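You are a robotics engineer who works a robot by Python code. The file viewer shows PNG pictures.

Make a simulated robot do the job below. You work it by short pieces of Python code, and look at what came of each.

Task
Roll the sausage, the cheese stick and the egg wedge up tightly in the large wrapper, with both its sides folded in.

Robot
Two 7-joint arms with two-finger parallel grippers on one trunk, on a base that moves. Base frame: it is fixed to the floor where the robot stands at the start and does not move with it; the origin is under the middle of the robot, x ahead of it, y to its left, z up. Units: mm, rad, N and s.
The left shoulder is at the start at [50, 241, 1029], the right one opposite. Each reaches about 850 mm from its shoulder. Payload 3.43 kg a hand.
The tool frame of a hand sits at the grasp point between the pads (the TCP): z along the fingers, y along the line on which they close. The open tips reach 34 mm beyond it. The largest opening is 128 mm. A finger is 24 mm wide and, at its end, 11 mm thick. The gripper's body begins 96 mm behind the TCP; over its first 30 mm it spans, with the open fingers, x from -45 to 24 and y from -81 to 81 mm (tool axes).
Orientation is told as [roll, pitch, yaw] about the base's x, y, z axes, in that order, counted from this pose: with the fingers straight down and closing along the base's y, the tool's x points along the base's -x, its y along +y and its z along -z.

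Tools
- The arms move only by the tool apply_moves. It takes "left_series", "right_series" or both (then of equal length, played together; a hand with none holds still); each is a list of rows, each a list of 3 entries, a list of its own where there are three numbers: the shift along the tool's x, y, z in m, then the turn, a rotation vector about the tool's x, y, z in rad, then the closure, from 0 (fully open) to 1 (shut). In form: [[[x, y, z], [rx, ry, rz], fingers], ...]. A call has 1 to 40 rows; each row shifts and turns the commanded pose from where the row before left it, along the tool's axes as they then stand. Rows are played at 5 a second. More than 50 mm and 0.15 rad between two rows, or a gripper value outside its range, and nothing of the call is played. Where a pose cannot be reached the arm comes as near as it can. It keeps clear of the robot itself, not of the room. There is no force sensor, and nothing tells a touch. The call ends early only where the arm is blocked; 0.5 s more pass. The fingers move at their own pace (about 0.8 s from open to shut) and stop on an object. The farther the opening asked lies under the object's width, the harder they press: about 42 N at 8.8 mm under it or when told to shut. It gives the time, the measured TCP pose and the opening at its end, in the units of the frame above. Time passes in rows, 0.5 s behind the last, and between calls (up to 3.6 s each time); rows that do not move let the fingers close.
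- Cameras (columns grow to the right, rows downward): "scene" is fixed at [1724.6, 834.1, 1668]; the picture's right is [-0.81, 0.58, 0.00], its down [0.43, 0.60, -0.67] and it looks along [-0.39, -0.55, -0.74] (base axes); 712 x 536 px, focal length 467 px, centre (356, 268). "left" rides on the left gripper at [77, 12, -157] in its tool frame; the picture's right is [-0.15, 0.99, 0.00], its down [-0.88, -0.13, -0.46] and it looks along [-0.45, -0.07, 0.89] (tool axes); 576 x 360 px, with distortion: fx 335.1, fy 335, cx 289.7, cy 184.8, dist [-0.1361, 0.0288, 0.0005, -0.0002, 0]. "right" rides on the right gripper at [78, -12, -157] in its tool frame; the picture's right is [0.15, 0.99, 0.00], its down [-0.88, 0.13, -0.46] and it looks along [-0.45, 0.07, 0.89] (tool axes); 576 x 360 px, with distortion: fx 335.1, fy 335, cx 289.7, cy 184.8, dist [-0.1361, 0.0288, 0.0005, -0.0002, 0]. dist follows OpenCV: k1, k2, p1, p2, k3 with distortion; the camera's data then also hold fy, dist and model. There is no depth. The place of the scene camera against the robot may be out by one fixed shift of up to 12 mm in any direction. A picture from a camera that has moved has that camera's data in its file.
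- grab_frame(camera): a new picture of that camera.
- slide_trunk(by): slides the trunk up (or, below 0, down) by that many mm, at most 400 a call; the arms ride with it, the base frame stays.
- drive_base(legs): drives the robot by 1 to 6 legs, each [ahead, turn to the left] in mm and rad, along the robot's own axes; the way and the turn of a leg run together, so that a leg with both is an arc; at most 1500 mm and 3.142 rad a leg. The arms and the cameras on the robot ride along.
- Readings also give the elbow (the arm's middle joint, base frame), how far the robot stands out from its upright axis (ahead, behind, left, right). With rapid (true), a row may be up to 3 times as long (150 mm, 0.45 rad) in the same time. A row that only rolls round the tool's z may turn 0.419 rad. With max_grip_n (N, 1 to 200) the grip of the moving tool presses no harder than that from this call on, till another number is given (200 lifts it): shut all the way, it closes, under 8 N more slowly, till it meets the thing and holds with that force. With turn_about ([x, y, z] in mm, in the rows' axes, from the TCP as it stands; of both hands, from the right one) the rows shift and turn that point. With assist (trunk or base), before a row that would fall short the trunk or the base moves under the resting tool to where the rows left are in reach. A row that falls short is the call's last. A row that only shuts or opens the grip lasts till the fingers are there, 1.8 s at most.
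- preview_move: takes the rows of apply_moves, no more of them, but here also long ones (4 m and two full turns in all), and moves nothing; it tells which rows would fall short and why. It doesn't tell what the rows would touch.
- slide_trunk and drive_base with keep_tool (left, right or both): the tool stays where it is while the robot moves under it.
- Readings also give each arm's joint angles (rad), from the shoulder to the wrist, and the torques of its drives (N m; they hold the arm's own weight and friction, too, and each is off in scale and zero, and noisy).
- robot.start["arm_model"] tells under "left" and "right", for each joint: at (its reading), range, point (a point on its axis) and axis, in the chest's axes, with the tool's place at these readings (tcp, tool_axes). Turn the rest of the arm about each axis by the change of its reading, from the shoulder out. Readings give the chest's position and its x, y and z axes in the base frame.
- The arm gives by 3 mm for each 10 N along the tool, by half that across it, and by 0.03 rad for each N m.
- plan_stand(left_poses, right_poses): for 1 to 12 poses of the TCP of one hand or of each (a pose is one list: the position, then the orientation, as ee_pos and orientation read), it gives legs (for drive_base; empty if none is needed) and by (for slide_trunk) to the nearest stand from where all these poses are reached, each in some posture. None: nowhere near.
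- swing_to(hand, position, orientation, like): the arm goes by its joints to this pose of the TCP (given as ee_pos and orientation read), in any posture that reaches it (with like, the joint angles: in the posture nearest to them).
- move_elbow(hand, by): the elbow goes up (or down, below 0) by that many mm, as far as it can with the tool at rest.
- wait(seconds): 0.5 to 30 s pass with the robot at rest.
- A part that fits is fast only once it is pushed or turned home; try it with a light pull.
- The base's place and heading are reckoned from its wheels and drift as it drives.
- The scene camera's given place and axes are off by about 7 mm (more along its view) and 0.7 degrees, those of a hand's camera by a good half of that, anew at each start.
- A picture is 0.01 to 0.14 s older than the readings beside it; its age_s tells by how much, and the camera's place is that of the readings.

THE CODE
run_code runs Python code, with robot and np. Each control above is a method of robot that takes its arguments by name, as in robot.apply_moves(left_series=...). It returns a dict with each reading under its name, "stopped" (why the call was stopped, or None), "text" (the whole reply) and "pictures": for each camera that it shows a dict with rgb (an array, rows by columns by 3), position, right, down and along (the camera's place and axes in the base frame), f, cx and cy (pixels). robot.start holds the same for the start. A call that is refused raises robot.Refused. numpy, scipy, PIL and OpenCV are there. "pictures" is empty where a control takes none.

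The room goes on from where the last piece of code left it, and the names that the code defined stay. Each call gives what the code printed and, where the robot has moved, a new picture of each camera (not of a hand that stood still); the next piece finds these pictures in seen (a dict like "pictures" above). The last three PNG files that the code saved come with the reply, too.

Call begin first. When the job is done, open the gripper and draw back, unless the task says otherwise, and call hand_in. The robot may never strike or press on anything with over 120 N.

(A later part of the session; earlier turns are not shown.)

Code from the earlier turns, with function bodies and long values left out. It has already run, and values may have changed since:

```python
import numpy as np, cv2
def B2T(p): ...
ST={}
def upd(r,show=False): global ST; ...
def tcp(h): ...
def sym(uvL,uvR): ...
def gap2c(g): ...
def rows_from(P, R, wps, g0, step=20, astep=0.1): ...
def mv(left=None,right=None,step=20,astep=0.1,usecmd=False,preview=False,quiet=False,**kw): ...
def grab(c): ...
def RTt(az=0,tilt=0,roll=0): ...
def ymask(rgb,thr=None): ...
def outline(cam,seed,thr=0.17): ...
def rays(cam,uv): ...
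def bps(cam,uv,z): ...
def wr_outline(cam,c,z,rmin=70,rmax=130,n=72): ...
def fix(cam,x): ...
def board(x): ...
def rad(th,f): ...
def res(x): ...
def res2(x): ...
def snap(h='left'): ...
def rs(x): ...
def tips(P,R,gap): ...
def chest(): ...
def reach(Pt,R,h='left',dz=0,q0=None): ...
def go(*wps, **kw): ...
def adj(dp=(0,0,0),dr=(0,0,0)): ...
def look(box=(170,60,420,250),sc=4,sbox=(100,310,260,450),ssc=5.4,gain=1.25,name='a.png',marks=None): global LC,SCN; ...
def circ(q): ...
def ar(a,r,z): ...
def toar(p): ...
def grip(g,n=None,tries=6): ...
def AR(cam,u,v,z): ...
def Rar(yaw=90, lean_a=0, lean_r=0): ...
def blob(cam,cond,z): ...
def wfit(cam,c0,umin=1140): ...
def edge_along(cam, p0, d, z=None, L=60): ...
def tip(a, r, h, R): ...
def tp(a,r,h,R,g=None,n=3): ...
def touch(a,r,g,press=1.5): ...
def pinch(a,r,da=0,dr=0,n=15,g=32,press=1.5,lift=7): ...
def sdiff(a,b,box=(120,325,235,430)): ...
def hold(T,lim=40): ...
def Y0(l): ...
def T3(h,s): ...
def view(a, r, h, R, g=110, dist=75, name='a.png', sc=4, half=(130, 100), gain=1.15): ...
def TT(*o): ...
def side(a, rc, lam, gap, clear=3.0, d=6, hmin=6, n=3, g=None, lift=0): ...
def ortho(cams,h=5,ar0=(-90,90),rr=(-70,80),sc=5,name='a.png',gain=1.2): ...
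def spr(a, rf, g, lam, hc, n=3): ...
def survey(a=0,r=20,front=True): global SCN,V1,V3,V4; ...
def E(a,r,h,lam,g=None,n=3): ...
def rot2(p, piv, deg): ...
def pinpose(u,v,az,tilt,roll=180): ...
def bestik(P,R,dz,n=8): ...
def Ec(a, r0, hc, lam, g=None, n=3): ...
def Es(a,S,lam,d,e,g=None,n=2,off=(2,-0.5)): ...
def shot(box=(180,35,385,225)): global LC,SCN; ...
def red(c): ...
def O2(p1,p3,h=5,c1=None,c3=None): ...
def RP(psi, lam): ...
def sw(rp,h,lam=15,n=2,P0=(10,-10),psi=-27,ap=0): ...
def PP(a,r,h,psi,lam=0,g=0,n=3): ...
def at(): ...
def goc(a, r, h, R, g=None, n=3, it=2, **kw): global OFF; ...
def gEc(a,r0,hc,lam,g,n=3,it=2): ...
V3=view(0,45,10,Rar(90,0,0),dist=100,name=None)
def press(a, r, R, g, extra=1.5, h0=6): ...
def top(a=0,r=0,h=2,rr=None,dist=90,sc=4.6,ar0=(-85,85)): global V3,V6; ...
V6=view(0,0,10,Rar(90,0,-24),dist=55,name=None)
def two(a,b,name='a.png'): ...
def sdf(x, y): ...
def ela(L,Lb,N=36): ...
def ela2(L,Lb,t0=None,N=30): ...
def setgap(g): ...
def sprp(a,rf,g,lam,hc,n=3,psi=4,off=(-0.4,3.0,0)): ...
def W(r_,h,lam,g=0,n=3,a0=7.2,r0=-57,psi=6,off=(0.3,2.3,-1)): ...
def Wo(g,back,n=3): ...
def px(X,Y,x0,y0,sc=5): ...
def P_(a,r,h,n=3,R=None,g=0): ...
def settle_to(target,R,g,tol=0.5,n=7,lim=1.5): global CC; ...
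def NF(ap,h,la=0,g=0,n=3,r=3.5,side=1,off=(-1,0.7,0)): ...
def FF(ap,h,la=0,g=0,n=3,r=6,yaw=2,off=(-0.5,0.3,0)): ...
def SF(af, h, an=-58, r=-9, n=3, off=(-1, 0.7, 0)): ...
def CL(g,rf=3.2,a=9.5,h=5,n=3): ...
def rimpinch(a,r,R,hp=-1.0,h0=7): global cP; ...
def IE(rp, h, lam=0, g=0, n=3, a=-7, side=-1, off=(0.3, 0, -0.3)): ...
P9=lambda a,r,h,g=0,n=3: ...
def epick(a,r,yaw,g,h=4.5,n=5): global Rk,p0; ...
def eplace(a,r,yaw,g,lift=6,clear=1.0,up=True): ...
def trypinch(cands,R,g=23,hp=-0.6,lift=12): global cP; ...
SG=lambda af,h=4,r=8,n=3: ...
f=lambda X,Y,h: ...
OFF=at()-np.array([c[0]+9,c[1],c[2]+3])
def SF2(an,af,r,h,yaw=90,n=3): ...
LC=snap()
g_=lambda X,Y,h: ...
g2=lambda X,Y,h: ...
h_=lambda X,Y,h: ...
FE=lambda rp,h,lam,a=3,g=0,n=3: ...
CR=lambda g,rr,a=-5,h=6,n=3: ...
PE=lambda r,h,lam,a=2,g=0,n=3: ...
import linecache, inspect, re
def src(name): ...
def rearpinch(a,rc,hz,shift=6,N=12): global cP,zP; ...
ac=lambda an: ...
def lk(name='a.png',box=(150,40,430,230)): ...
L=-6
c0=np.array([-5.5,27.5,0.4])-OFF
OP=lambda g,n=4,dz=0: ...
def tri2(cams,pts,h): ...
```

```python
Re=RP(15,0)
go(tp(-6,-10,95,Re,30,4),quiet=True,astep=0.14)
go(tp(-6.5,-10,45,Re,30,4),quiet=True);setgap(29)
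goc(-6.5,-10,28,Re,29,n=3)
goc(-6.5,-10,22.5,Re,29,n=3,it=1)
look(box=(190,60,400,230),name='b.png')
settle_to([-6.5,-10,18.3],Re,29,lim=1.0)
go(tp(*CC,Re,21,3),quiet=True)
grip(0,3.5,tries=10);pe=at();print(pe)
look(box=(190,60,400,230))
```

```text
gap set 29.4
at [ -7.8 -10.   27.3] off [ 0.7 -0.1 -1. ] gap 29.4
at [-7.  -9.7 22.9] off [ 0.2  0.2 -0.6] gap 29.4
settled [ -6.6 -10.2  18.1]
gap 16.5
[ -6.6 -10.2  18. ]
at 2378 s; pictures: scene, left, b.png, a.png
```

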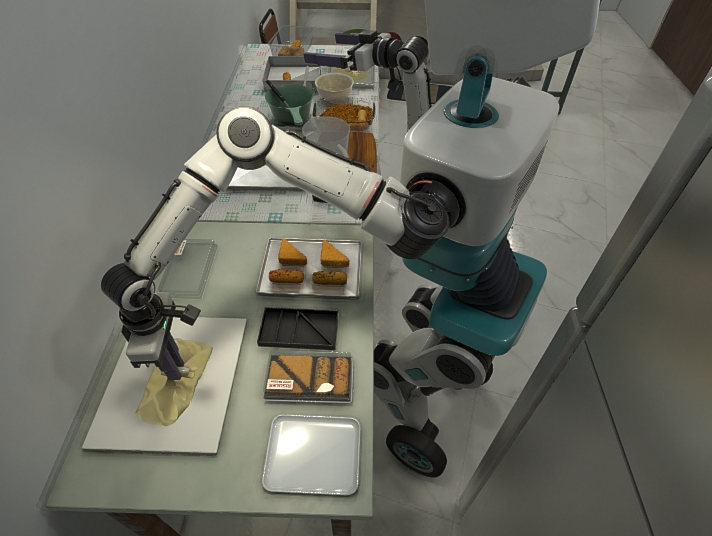

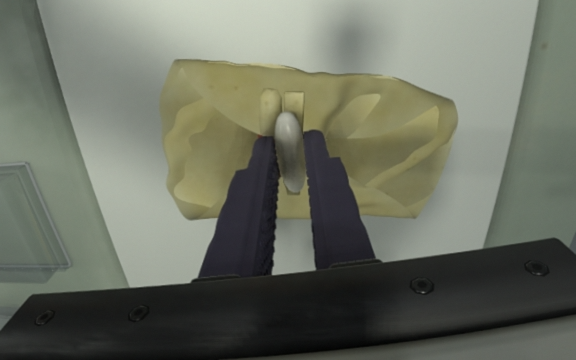

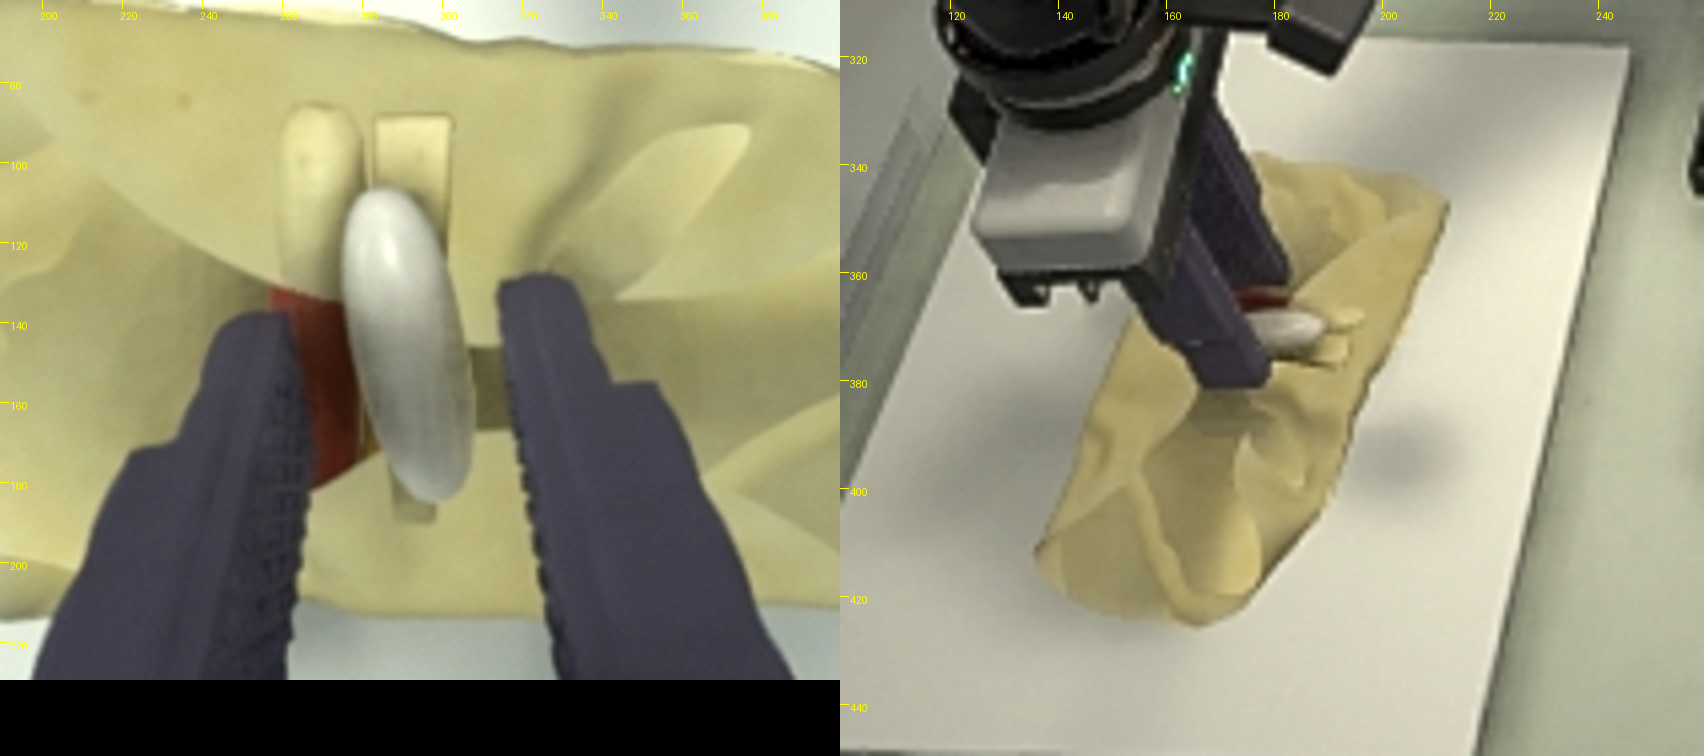

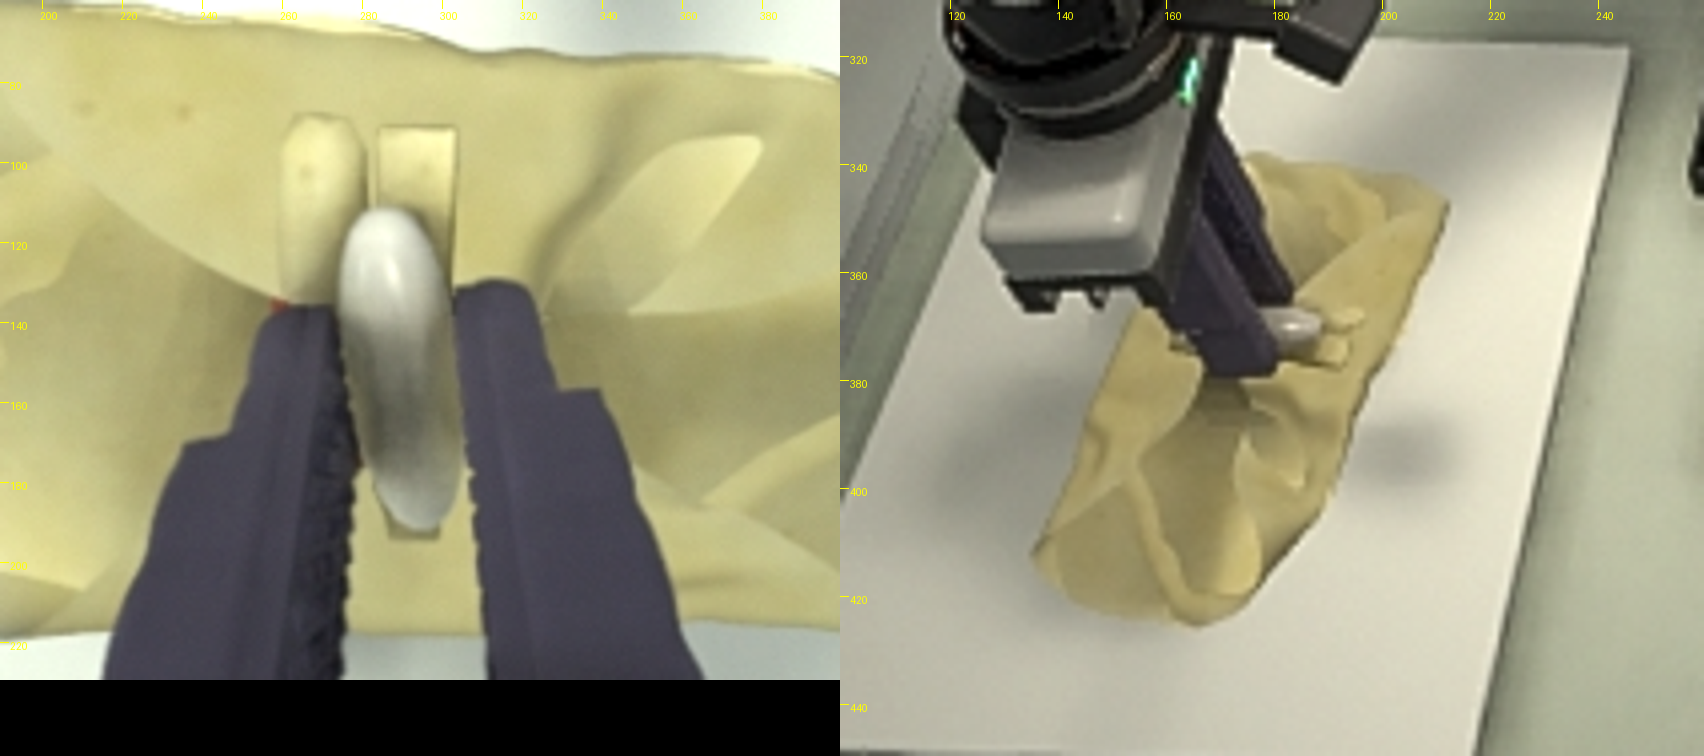

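```python
c=pe-OFF
go(tp(c[0],c[1],c[2]+5,Re,0,3),quiet=True)
R4=RP(3,0)
goc(-5.5,-14.5,pe[2]+4.5,R4,0,n=5)
look(box=(190,60,400,230))
ortho([LC],h=13,rr=(-60,40),ar0=(-65,55),sc=6.5,name='b.png')
```

```text
at [ -5.8 -14.2  23.9] off [2.2 0.3 0.6] gap 16.5
at 2381 s; pictures: scene, left, a.png, b.png
```

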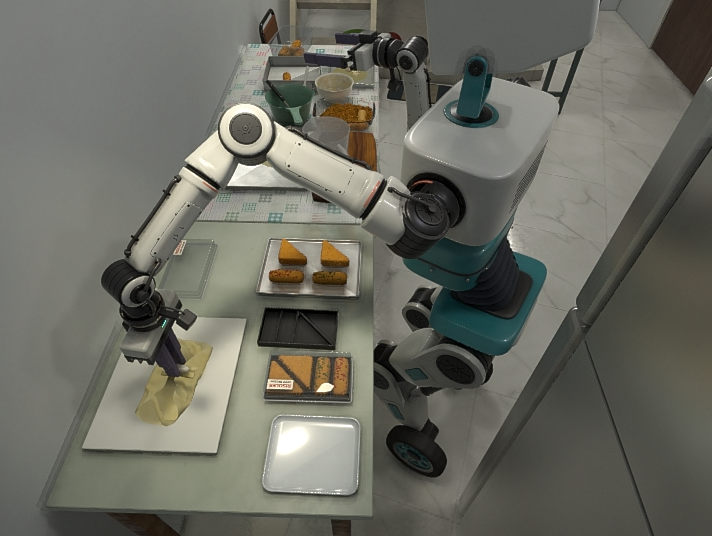

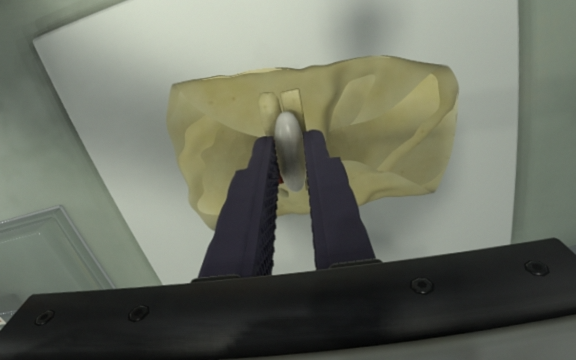

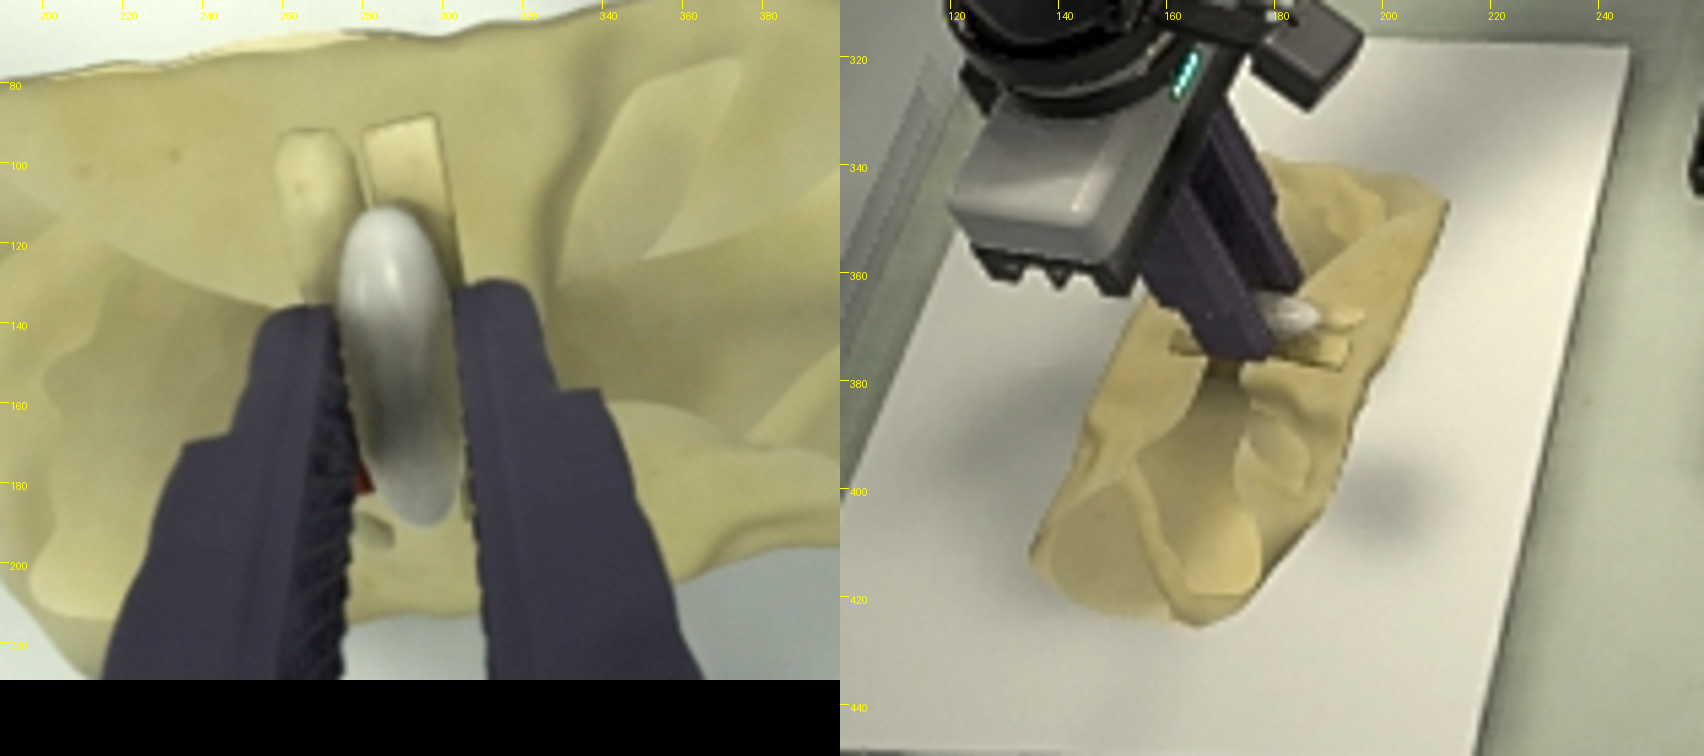

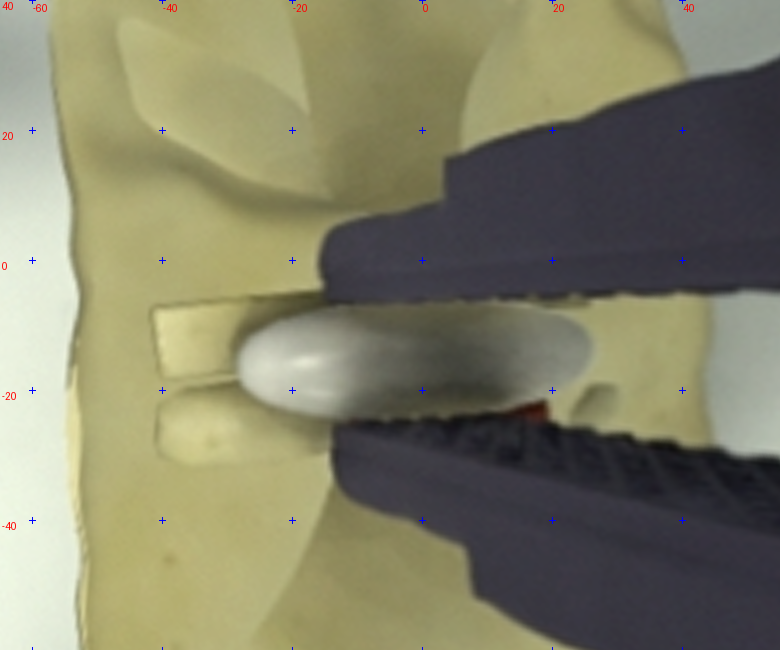

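```python
R4=RP(4.5,0)
settle_to([-5.5,-14.8,18.2],R4,0,lim=1.1,n=10)
grip(21,5,tries=4)
upd(robot.wait(seconds=1))
setgap(27)
go(tp(CC[0],CC[1],50,R4,27,4),quiet=True)
go(tp(8,-55,60,Y0(0),110,4),quiet=True)
look(box=(170,0,470,220),sc=3.3)
ortho([LC],h=2,rr=(-120,20),ar0=(-70,70),sc=6,name='b.png')
```

```text
settled [ -5.1 -13.5  18. ]
gap 21.3
gap set 27.6
at 2389 s; pictures: scene, left, a.png, b.png
```

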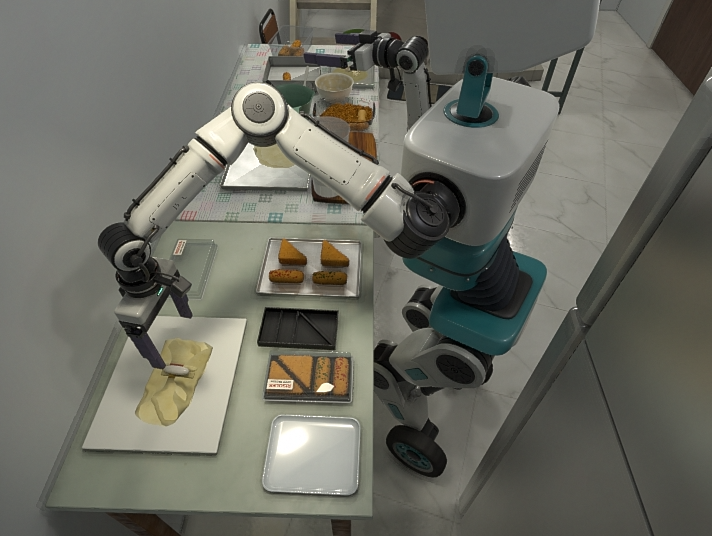

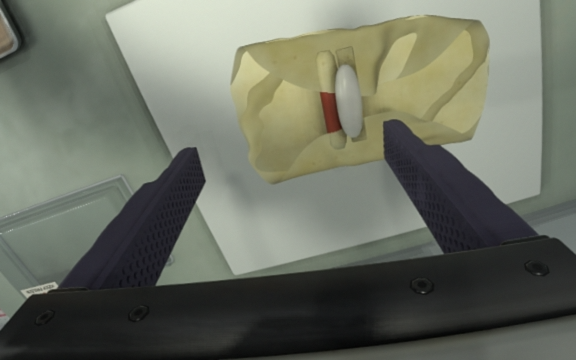

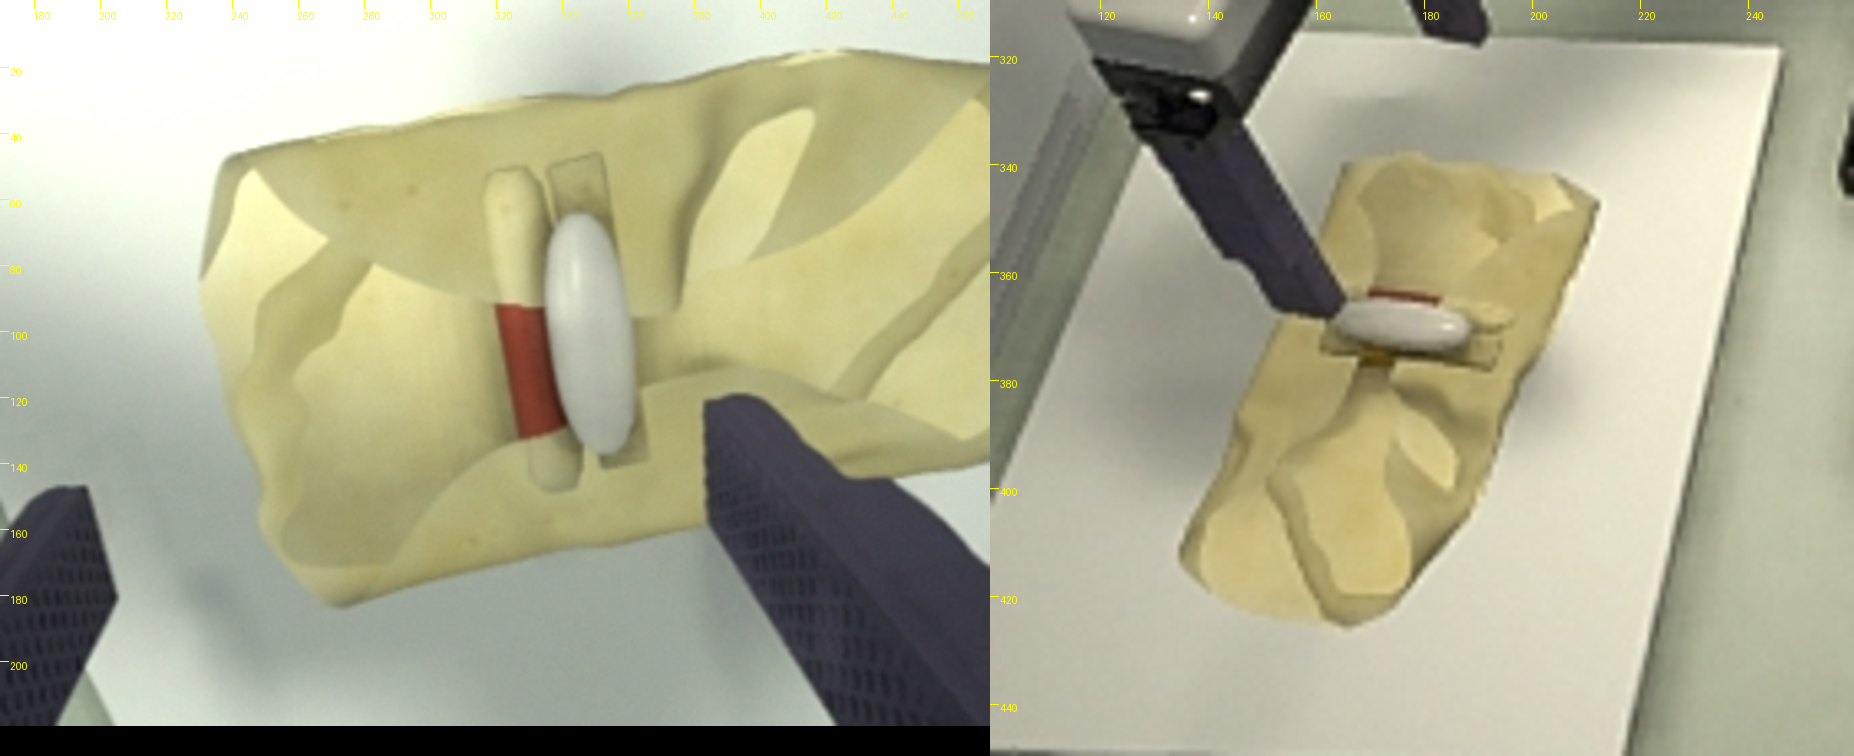

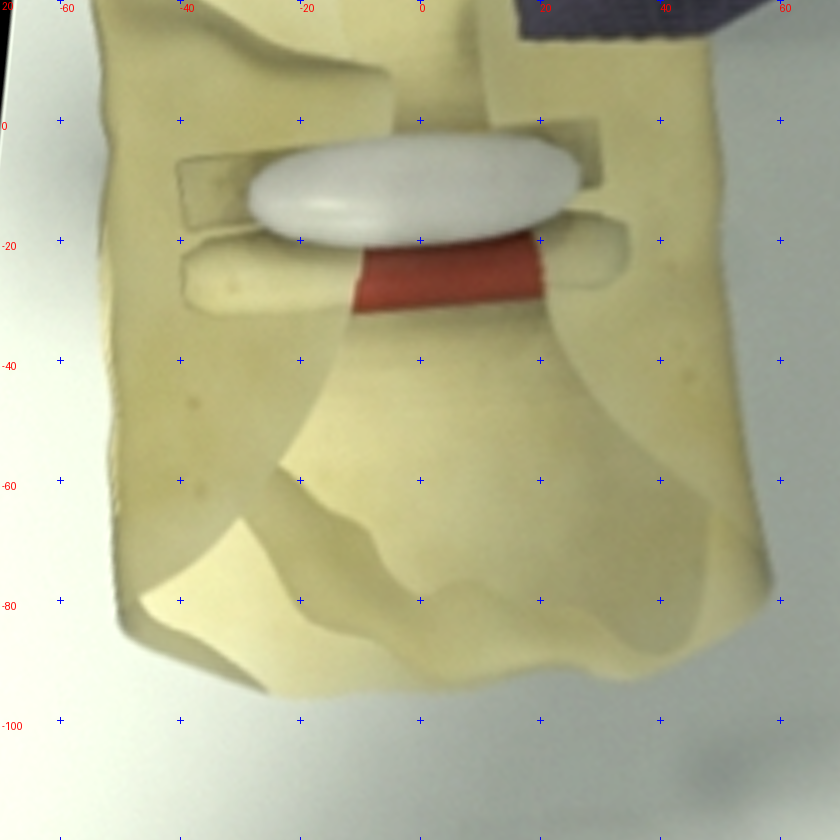

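```python
go(tp(0,-50,95,Y0(0),110,3),quiet=True)
go(tp(4,-55,95,Rar(90,0,0),120,4),quiet=True,astep=0.14);setgap(120)
goc(4,-55,30,Rar(90,0,0),120,n=4,it=2);oS=OFF.copy()
go(SF2(-56,64,-55,12),SF2(-56,64,-55,3.5),quiet=True);print(at(),ST['left_finger_gap'])
go(SF2(-53,52,-55,3.5,n=4),SF2(-52,44,-55,3.5,n=5),quiet=True);print(at(),ST['left_finger_gap'])
look(box=(170,40,430,240),sc=3.5,name='b.png')
go(SF2(-54,54,-55,4,n=4),SF2(-56,60,-55,40,n=4),quiet=True)
look(box=(170,40,430,240),sc=3.5)
ortho([LC],h=6,rr=(-110,30),ar0=(-70,70),sc=6,name='c.png')
```

```text
gap set 120.7
at [  4.7 -54.1  29.9] off [3.5 0.5 0.5] gap 120.7
[  2.8 -57.4   2.3] 120.7
[ -4.5 -57.1   4.4] 95.2
at 2401 s; pictures: scene, left, b.png, a.png, c.png
```

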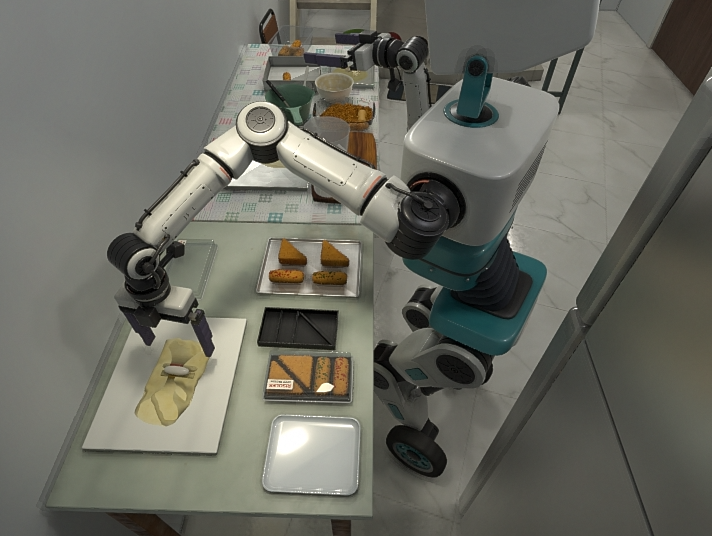

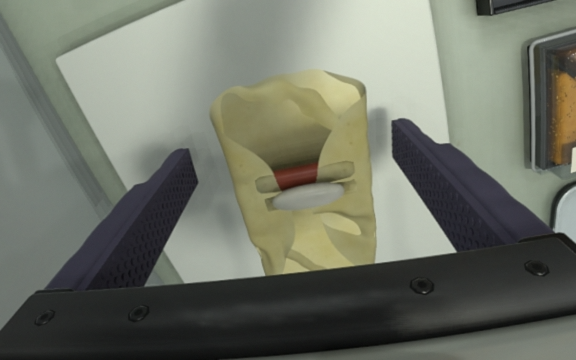

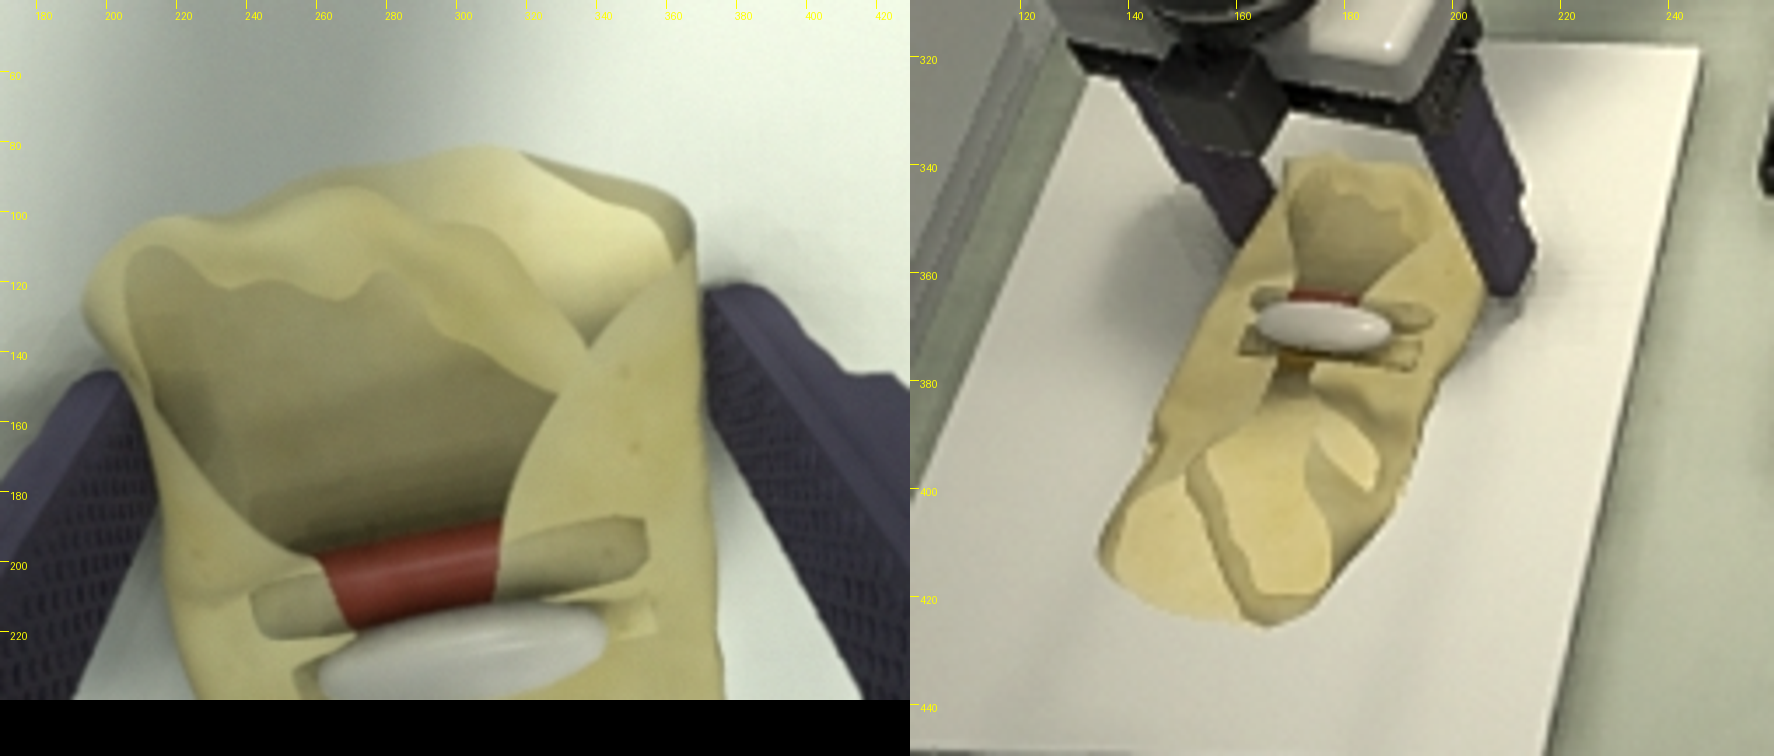

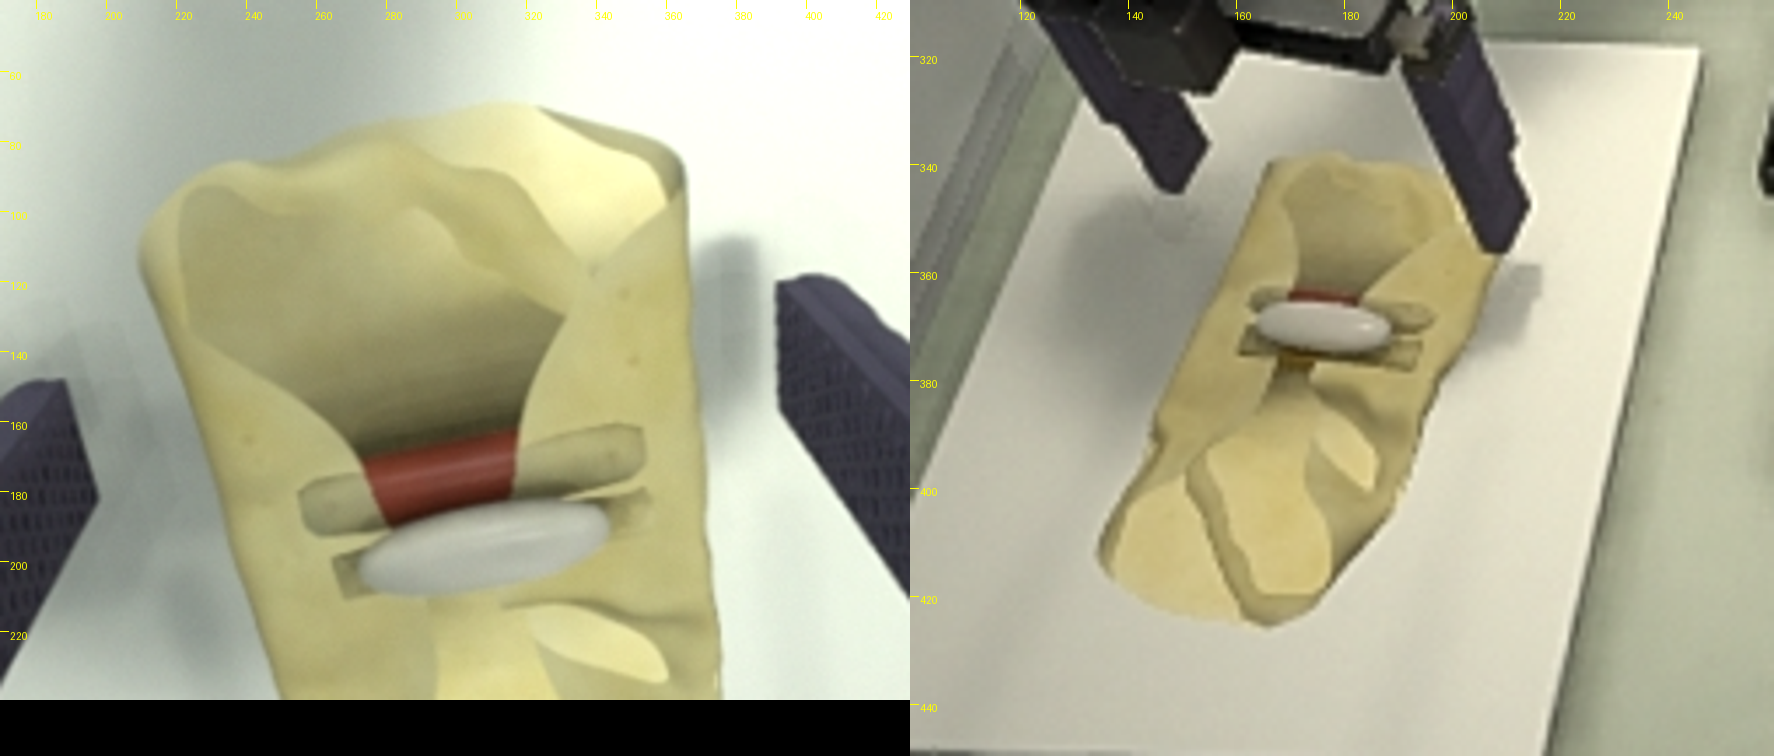

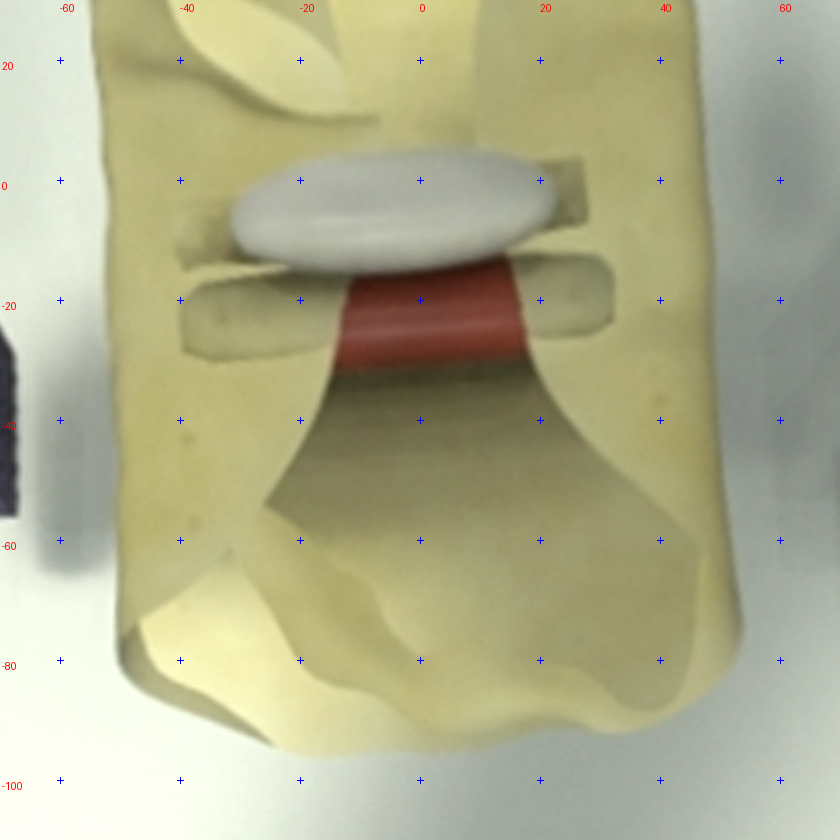

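```python
go(tp(0,-60,95,Rar(90,0,0),60,4),quiet=True)
go(tp(0,-80,95,Y0(0),30,4),quiet=True,astep=0.14)
L=3
go(tp(-1,-91,40,Y0(L),24,4),quiet=True);setgap(23)
goc(-1,-91,18,Y0(L),23,n=3,it=1)
goc(-1,-91,7,Y0(L),23,n=4,it=2)
c=np.array([-1,-91,7])-OFF
for hh in (4,2.5,1.5,0.7,0):
    z=hh-OFF[2];go(tp(c[0],c[1],z,Y0(L),23,2),quiet=True);print(hh,at())
look(box=(190,60,420,230),sc=4,sbox=(140,305,240,405),ssc=6.8)
```

```text
gap set 22.7
at [ -3.  -92.7  17.3] off [ 1.5 -1.2 -0.2] gap 23.0
at [ -0.9 -90.9   5.5] off [ 2.  -1.  -0.9] gap 23.0
4 [ -2.2 -90.    5.2]
2.5 [ -2.1 -89.5   3.6]
1.5 [ -1.3 -91.1   2.1]
0.7 [ -1.1 -90.    1.1]
0 [ -1.  -90.    1.1]
at 2413 s; pictures: scene, left, a.png
```

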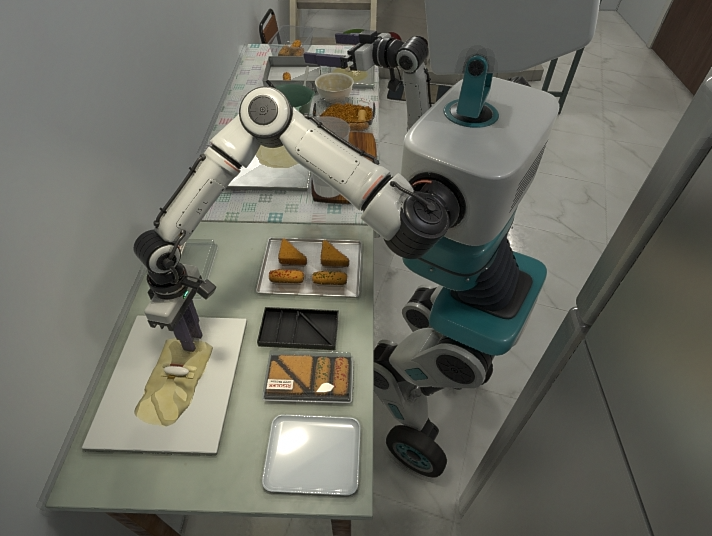

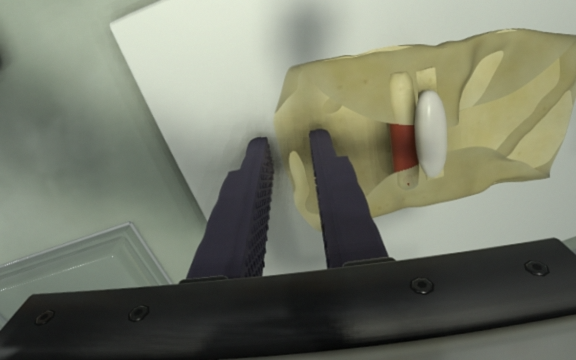

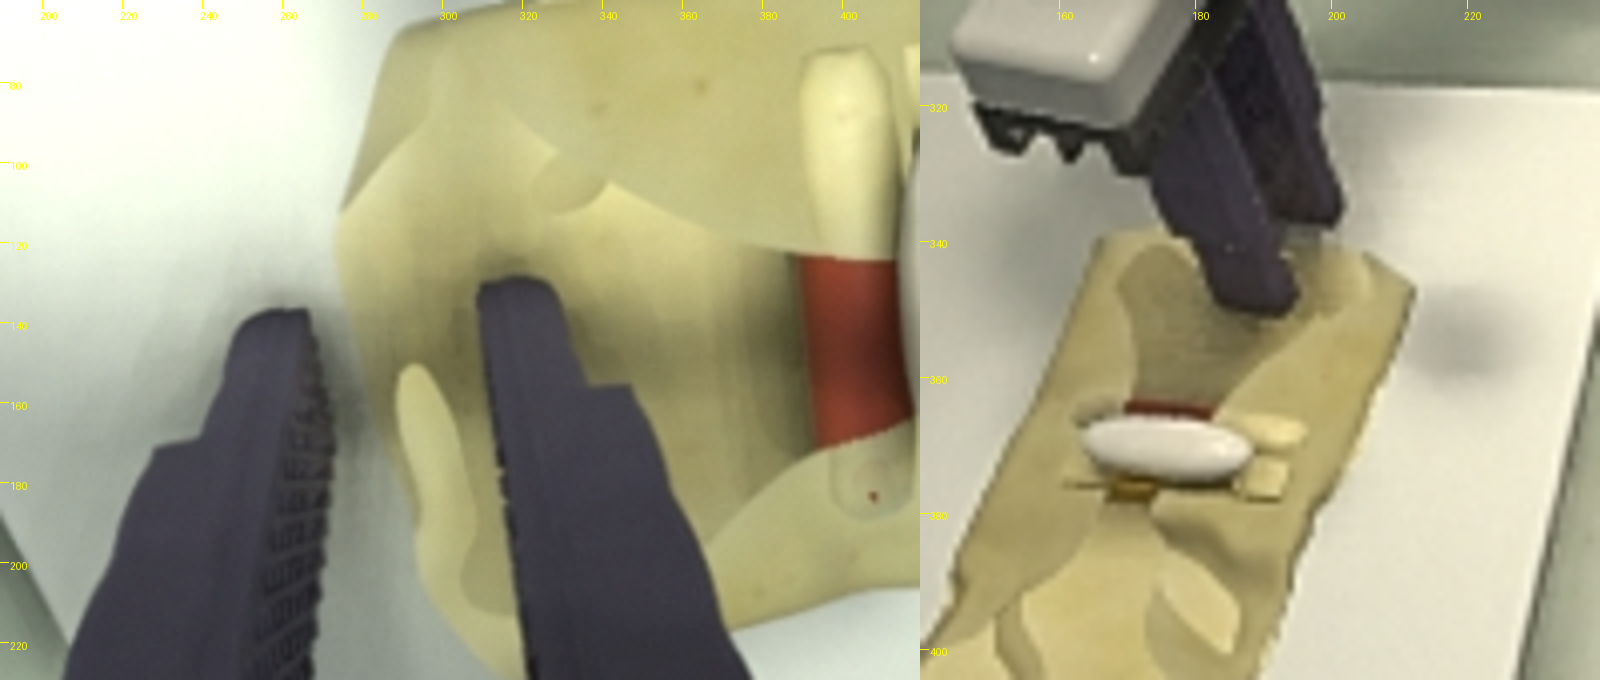

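```python
z=-1.0-OFF[2]
go(tp(c[0],c[1],z,Y0(3),23,2),tp(c[0],c[1]+4.5,z,Y0(3),14,3),tp(c[0],c[1]+4.5,z,Y0(3),13,2),quiet=True,max_grip_n=15);print(at(),ST['left_finger_gap'])
go(tp(c[0],c[1]+5,z,Y0(2),12,2),tp(c[0],c[1]+7,z,Y0(2),6,3),quiet=True,max_grip_n=15);print(at(),ST['left_finger_gap'])
look(box=(210,80,400,220),sc=5,sbox=(140,305,240,405),ssc=6.8,name='b.png')
go(tp(c[0],c[1]+9,z,Y0(2),0,3),tp(c[0],c[1]+9,z,Y0(2),0,2),quiet=True,max_grip_n=15);print(at(),ST['left_finger_gap'])
go(tp(c[0],c[1]+12,14,Y0(0),0,3),quiet=True);print('up',at(),ST['left_finger_gap'])
look(box=(190,40,470,230),sc=3.5,sbox=(130,310,240,420),ssc=6.2)
ortho([LC],h=12,rr=(-100,30),ar0=(-70,70),sc=6,name='c.png')
```

```text
[ -1.6 -84.9  -0.2] 11.6
[ -0.8 -83.2  -0.5] 5.8
[ -1.4 -81.5   0.1] 2.6
up [ -1.2 -77.6  15.5] 2.6
at 2421 s; pictures: scene, left, b.png, a.png, c.png
```

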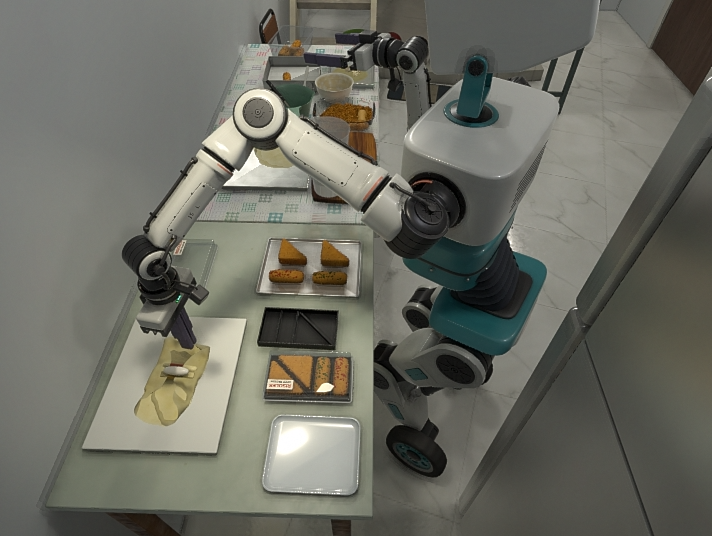

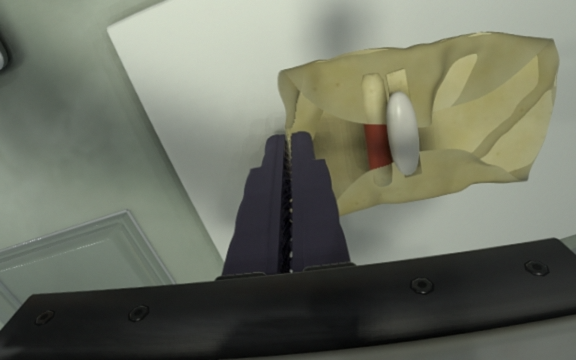

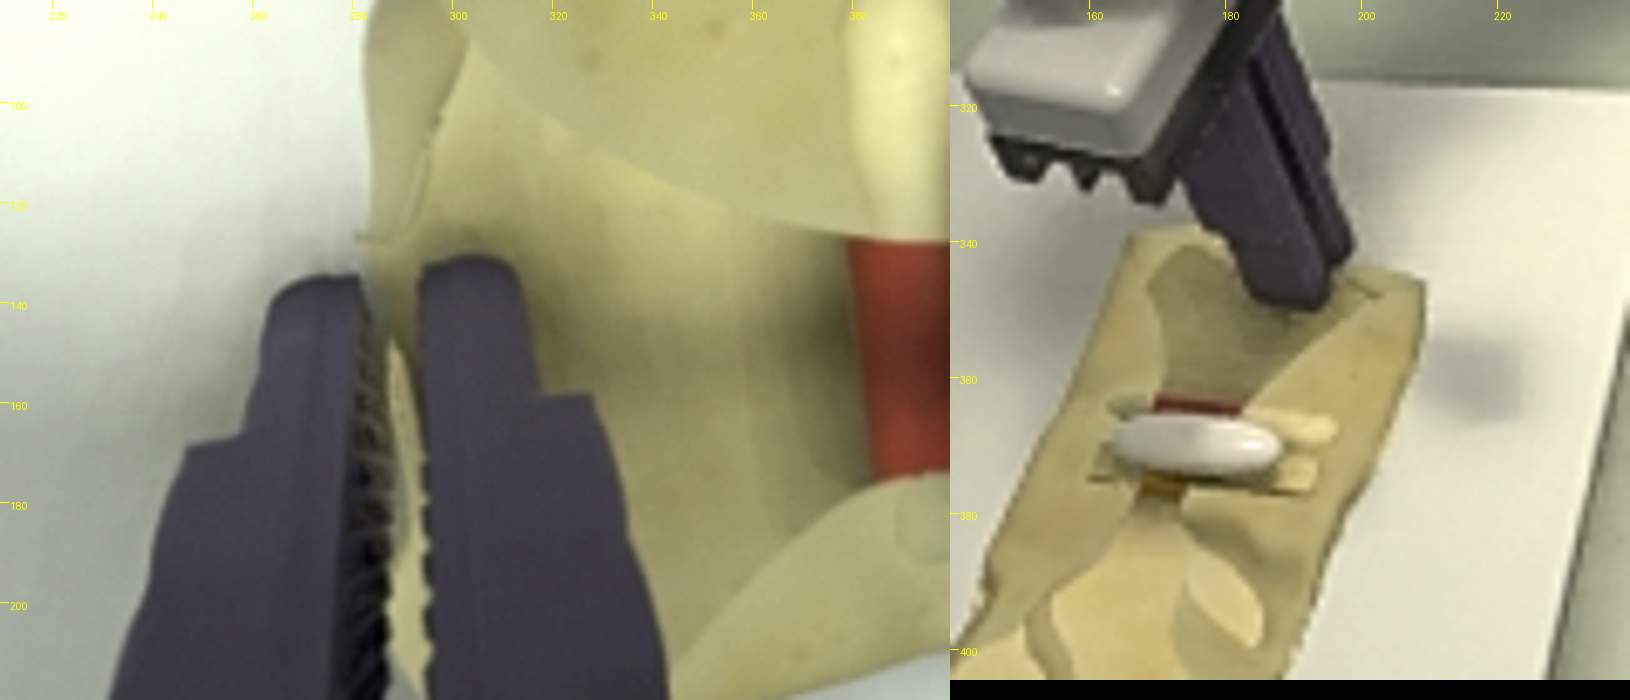

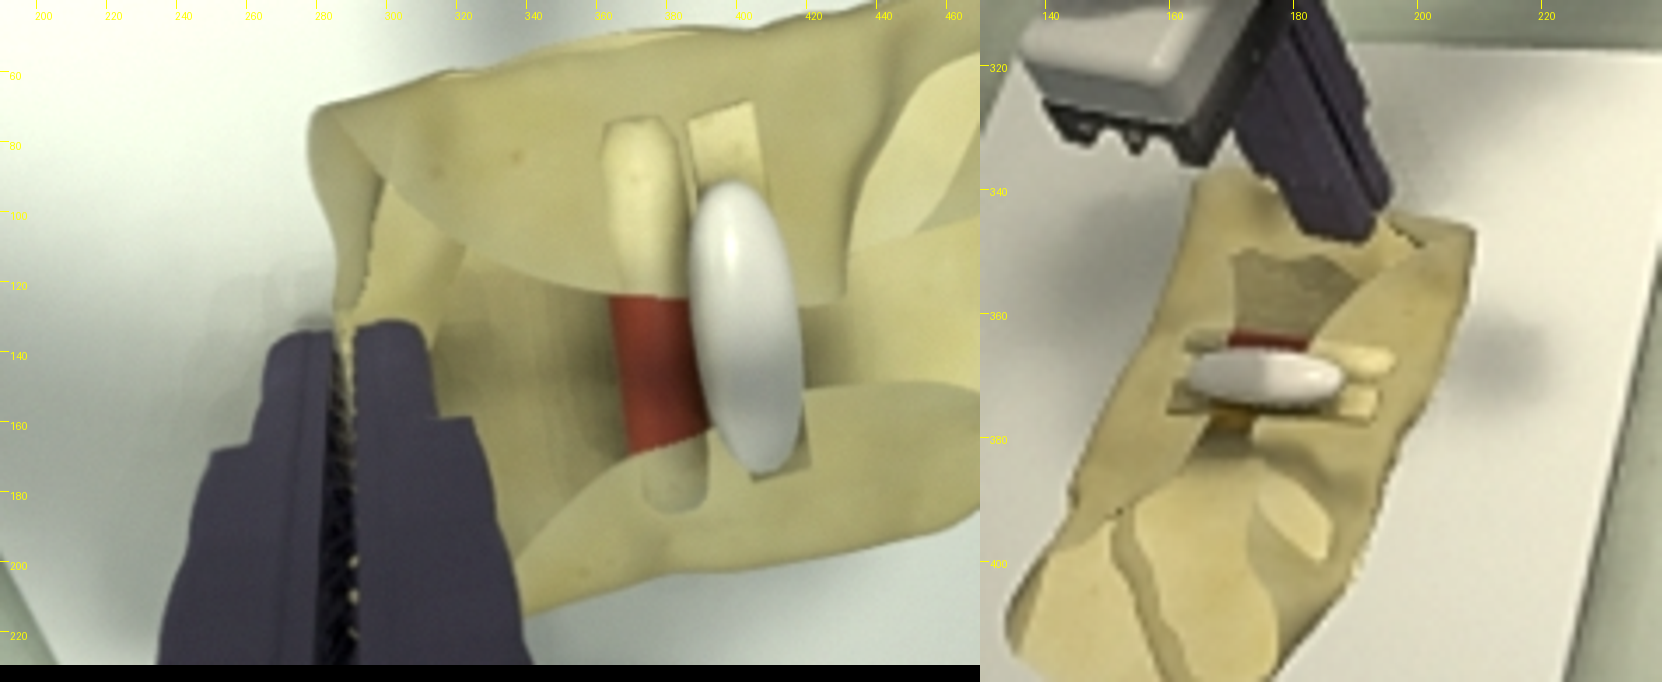

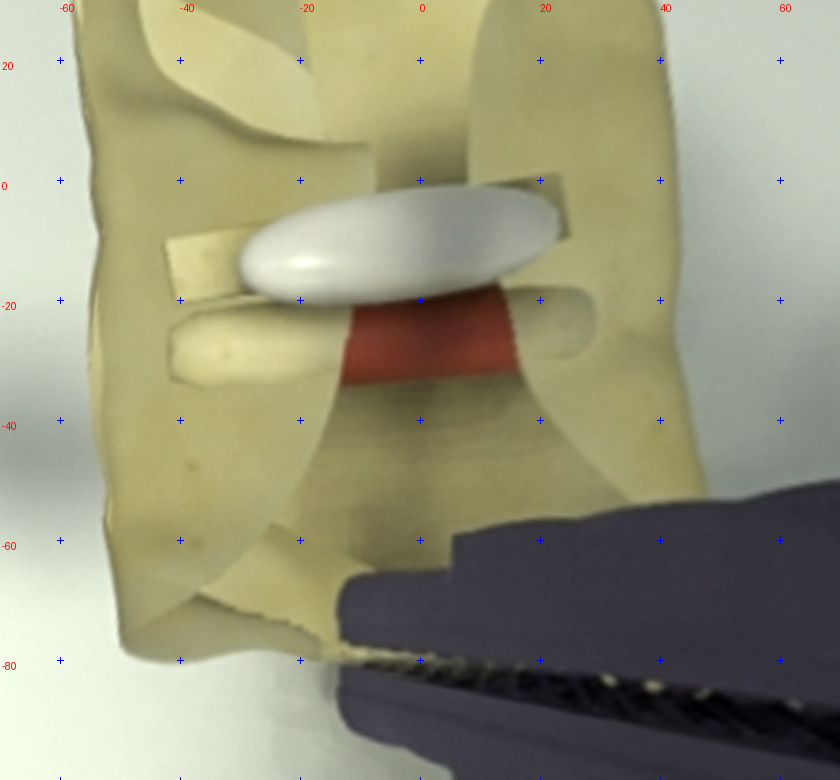

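```python
oP=(1.6,-0.5,0.6)
def lf(name='a.png',box=(190,40,470,230)): look(box=box,sc=3.5,sbox=(130,310,240,420),ssc=6.2,name=name)
go(PE(-70,27,0,-1),PE(-58,40,-3,-2),PE(-44,48,-7,-2),quiet=True);print(at(),ST['left_finger_gap'])
lf('b.png')
go(PE(-30,51,-12,-3),PE(-18,49,-17,-3),quiet=True);print(at(),ST['left_finger_gap'])
lf(box=(170,40,450,230))
```

```text
[ -2.3 -43.8  48.3] 2.6
[ -3.5 -16.9  49.1] 2.6
at 2429 s; pictures: scene, left, b.png, a.png
```

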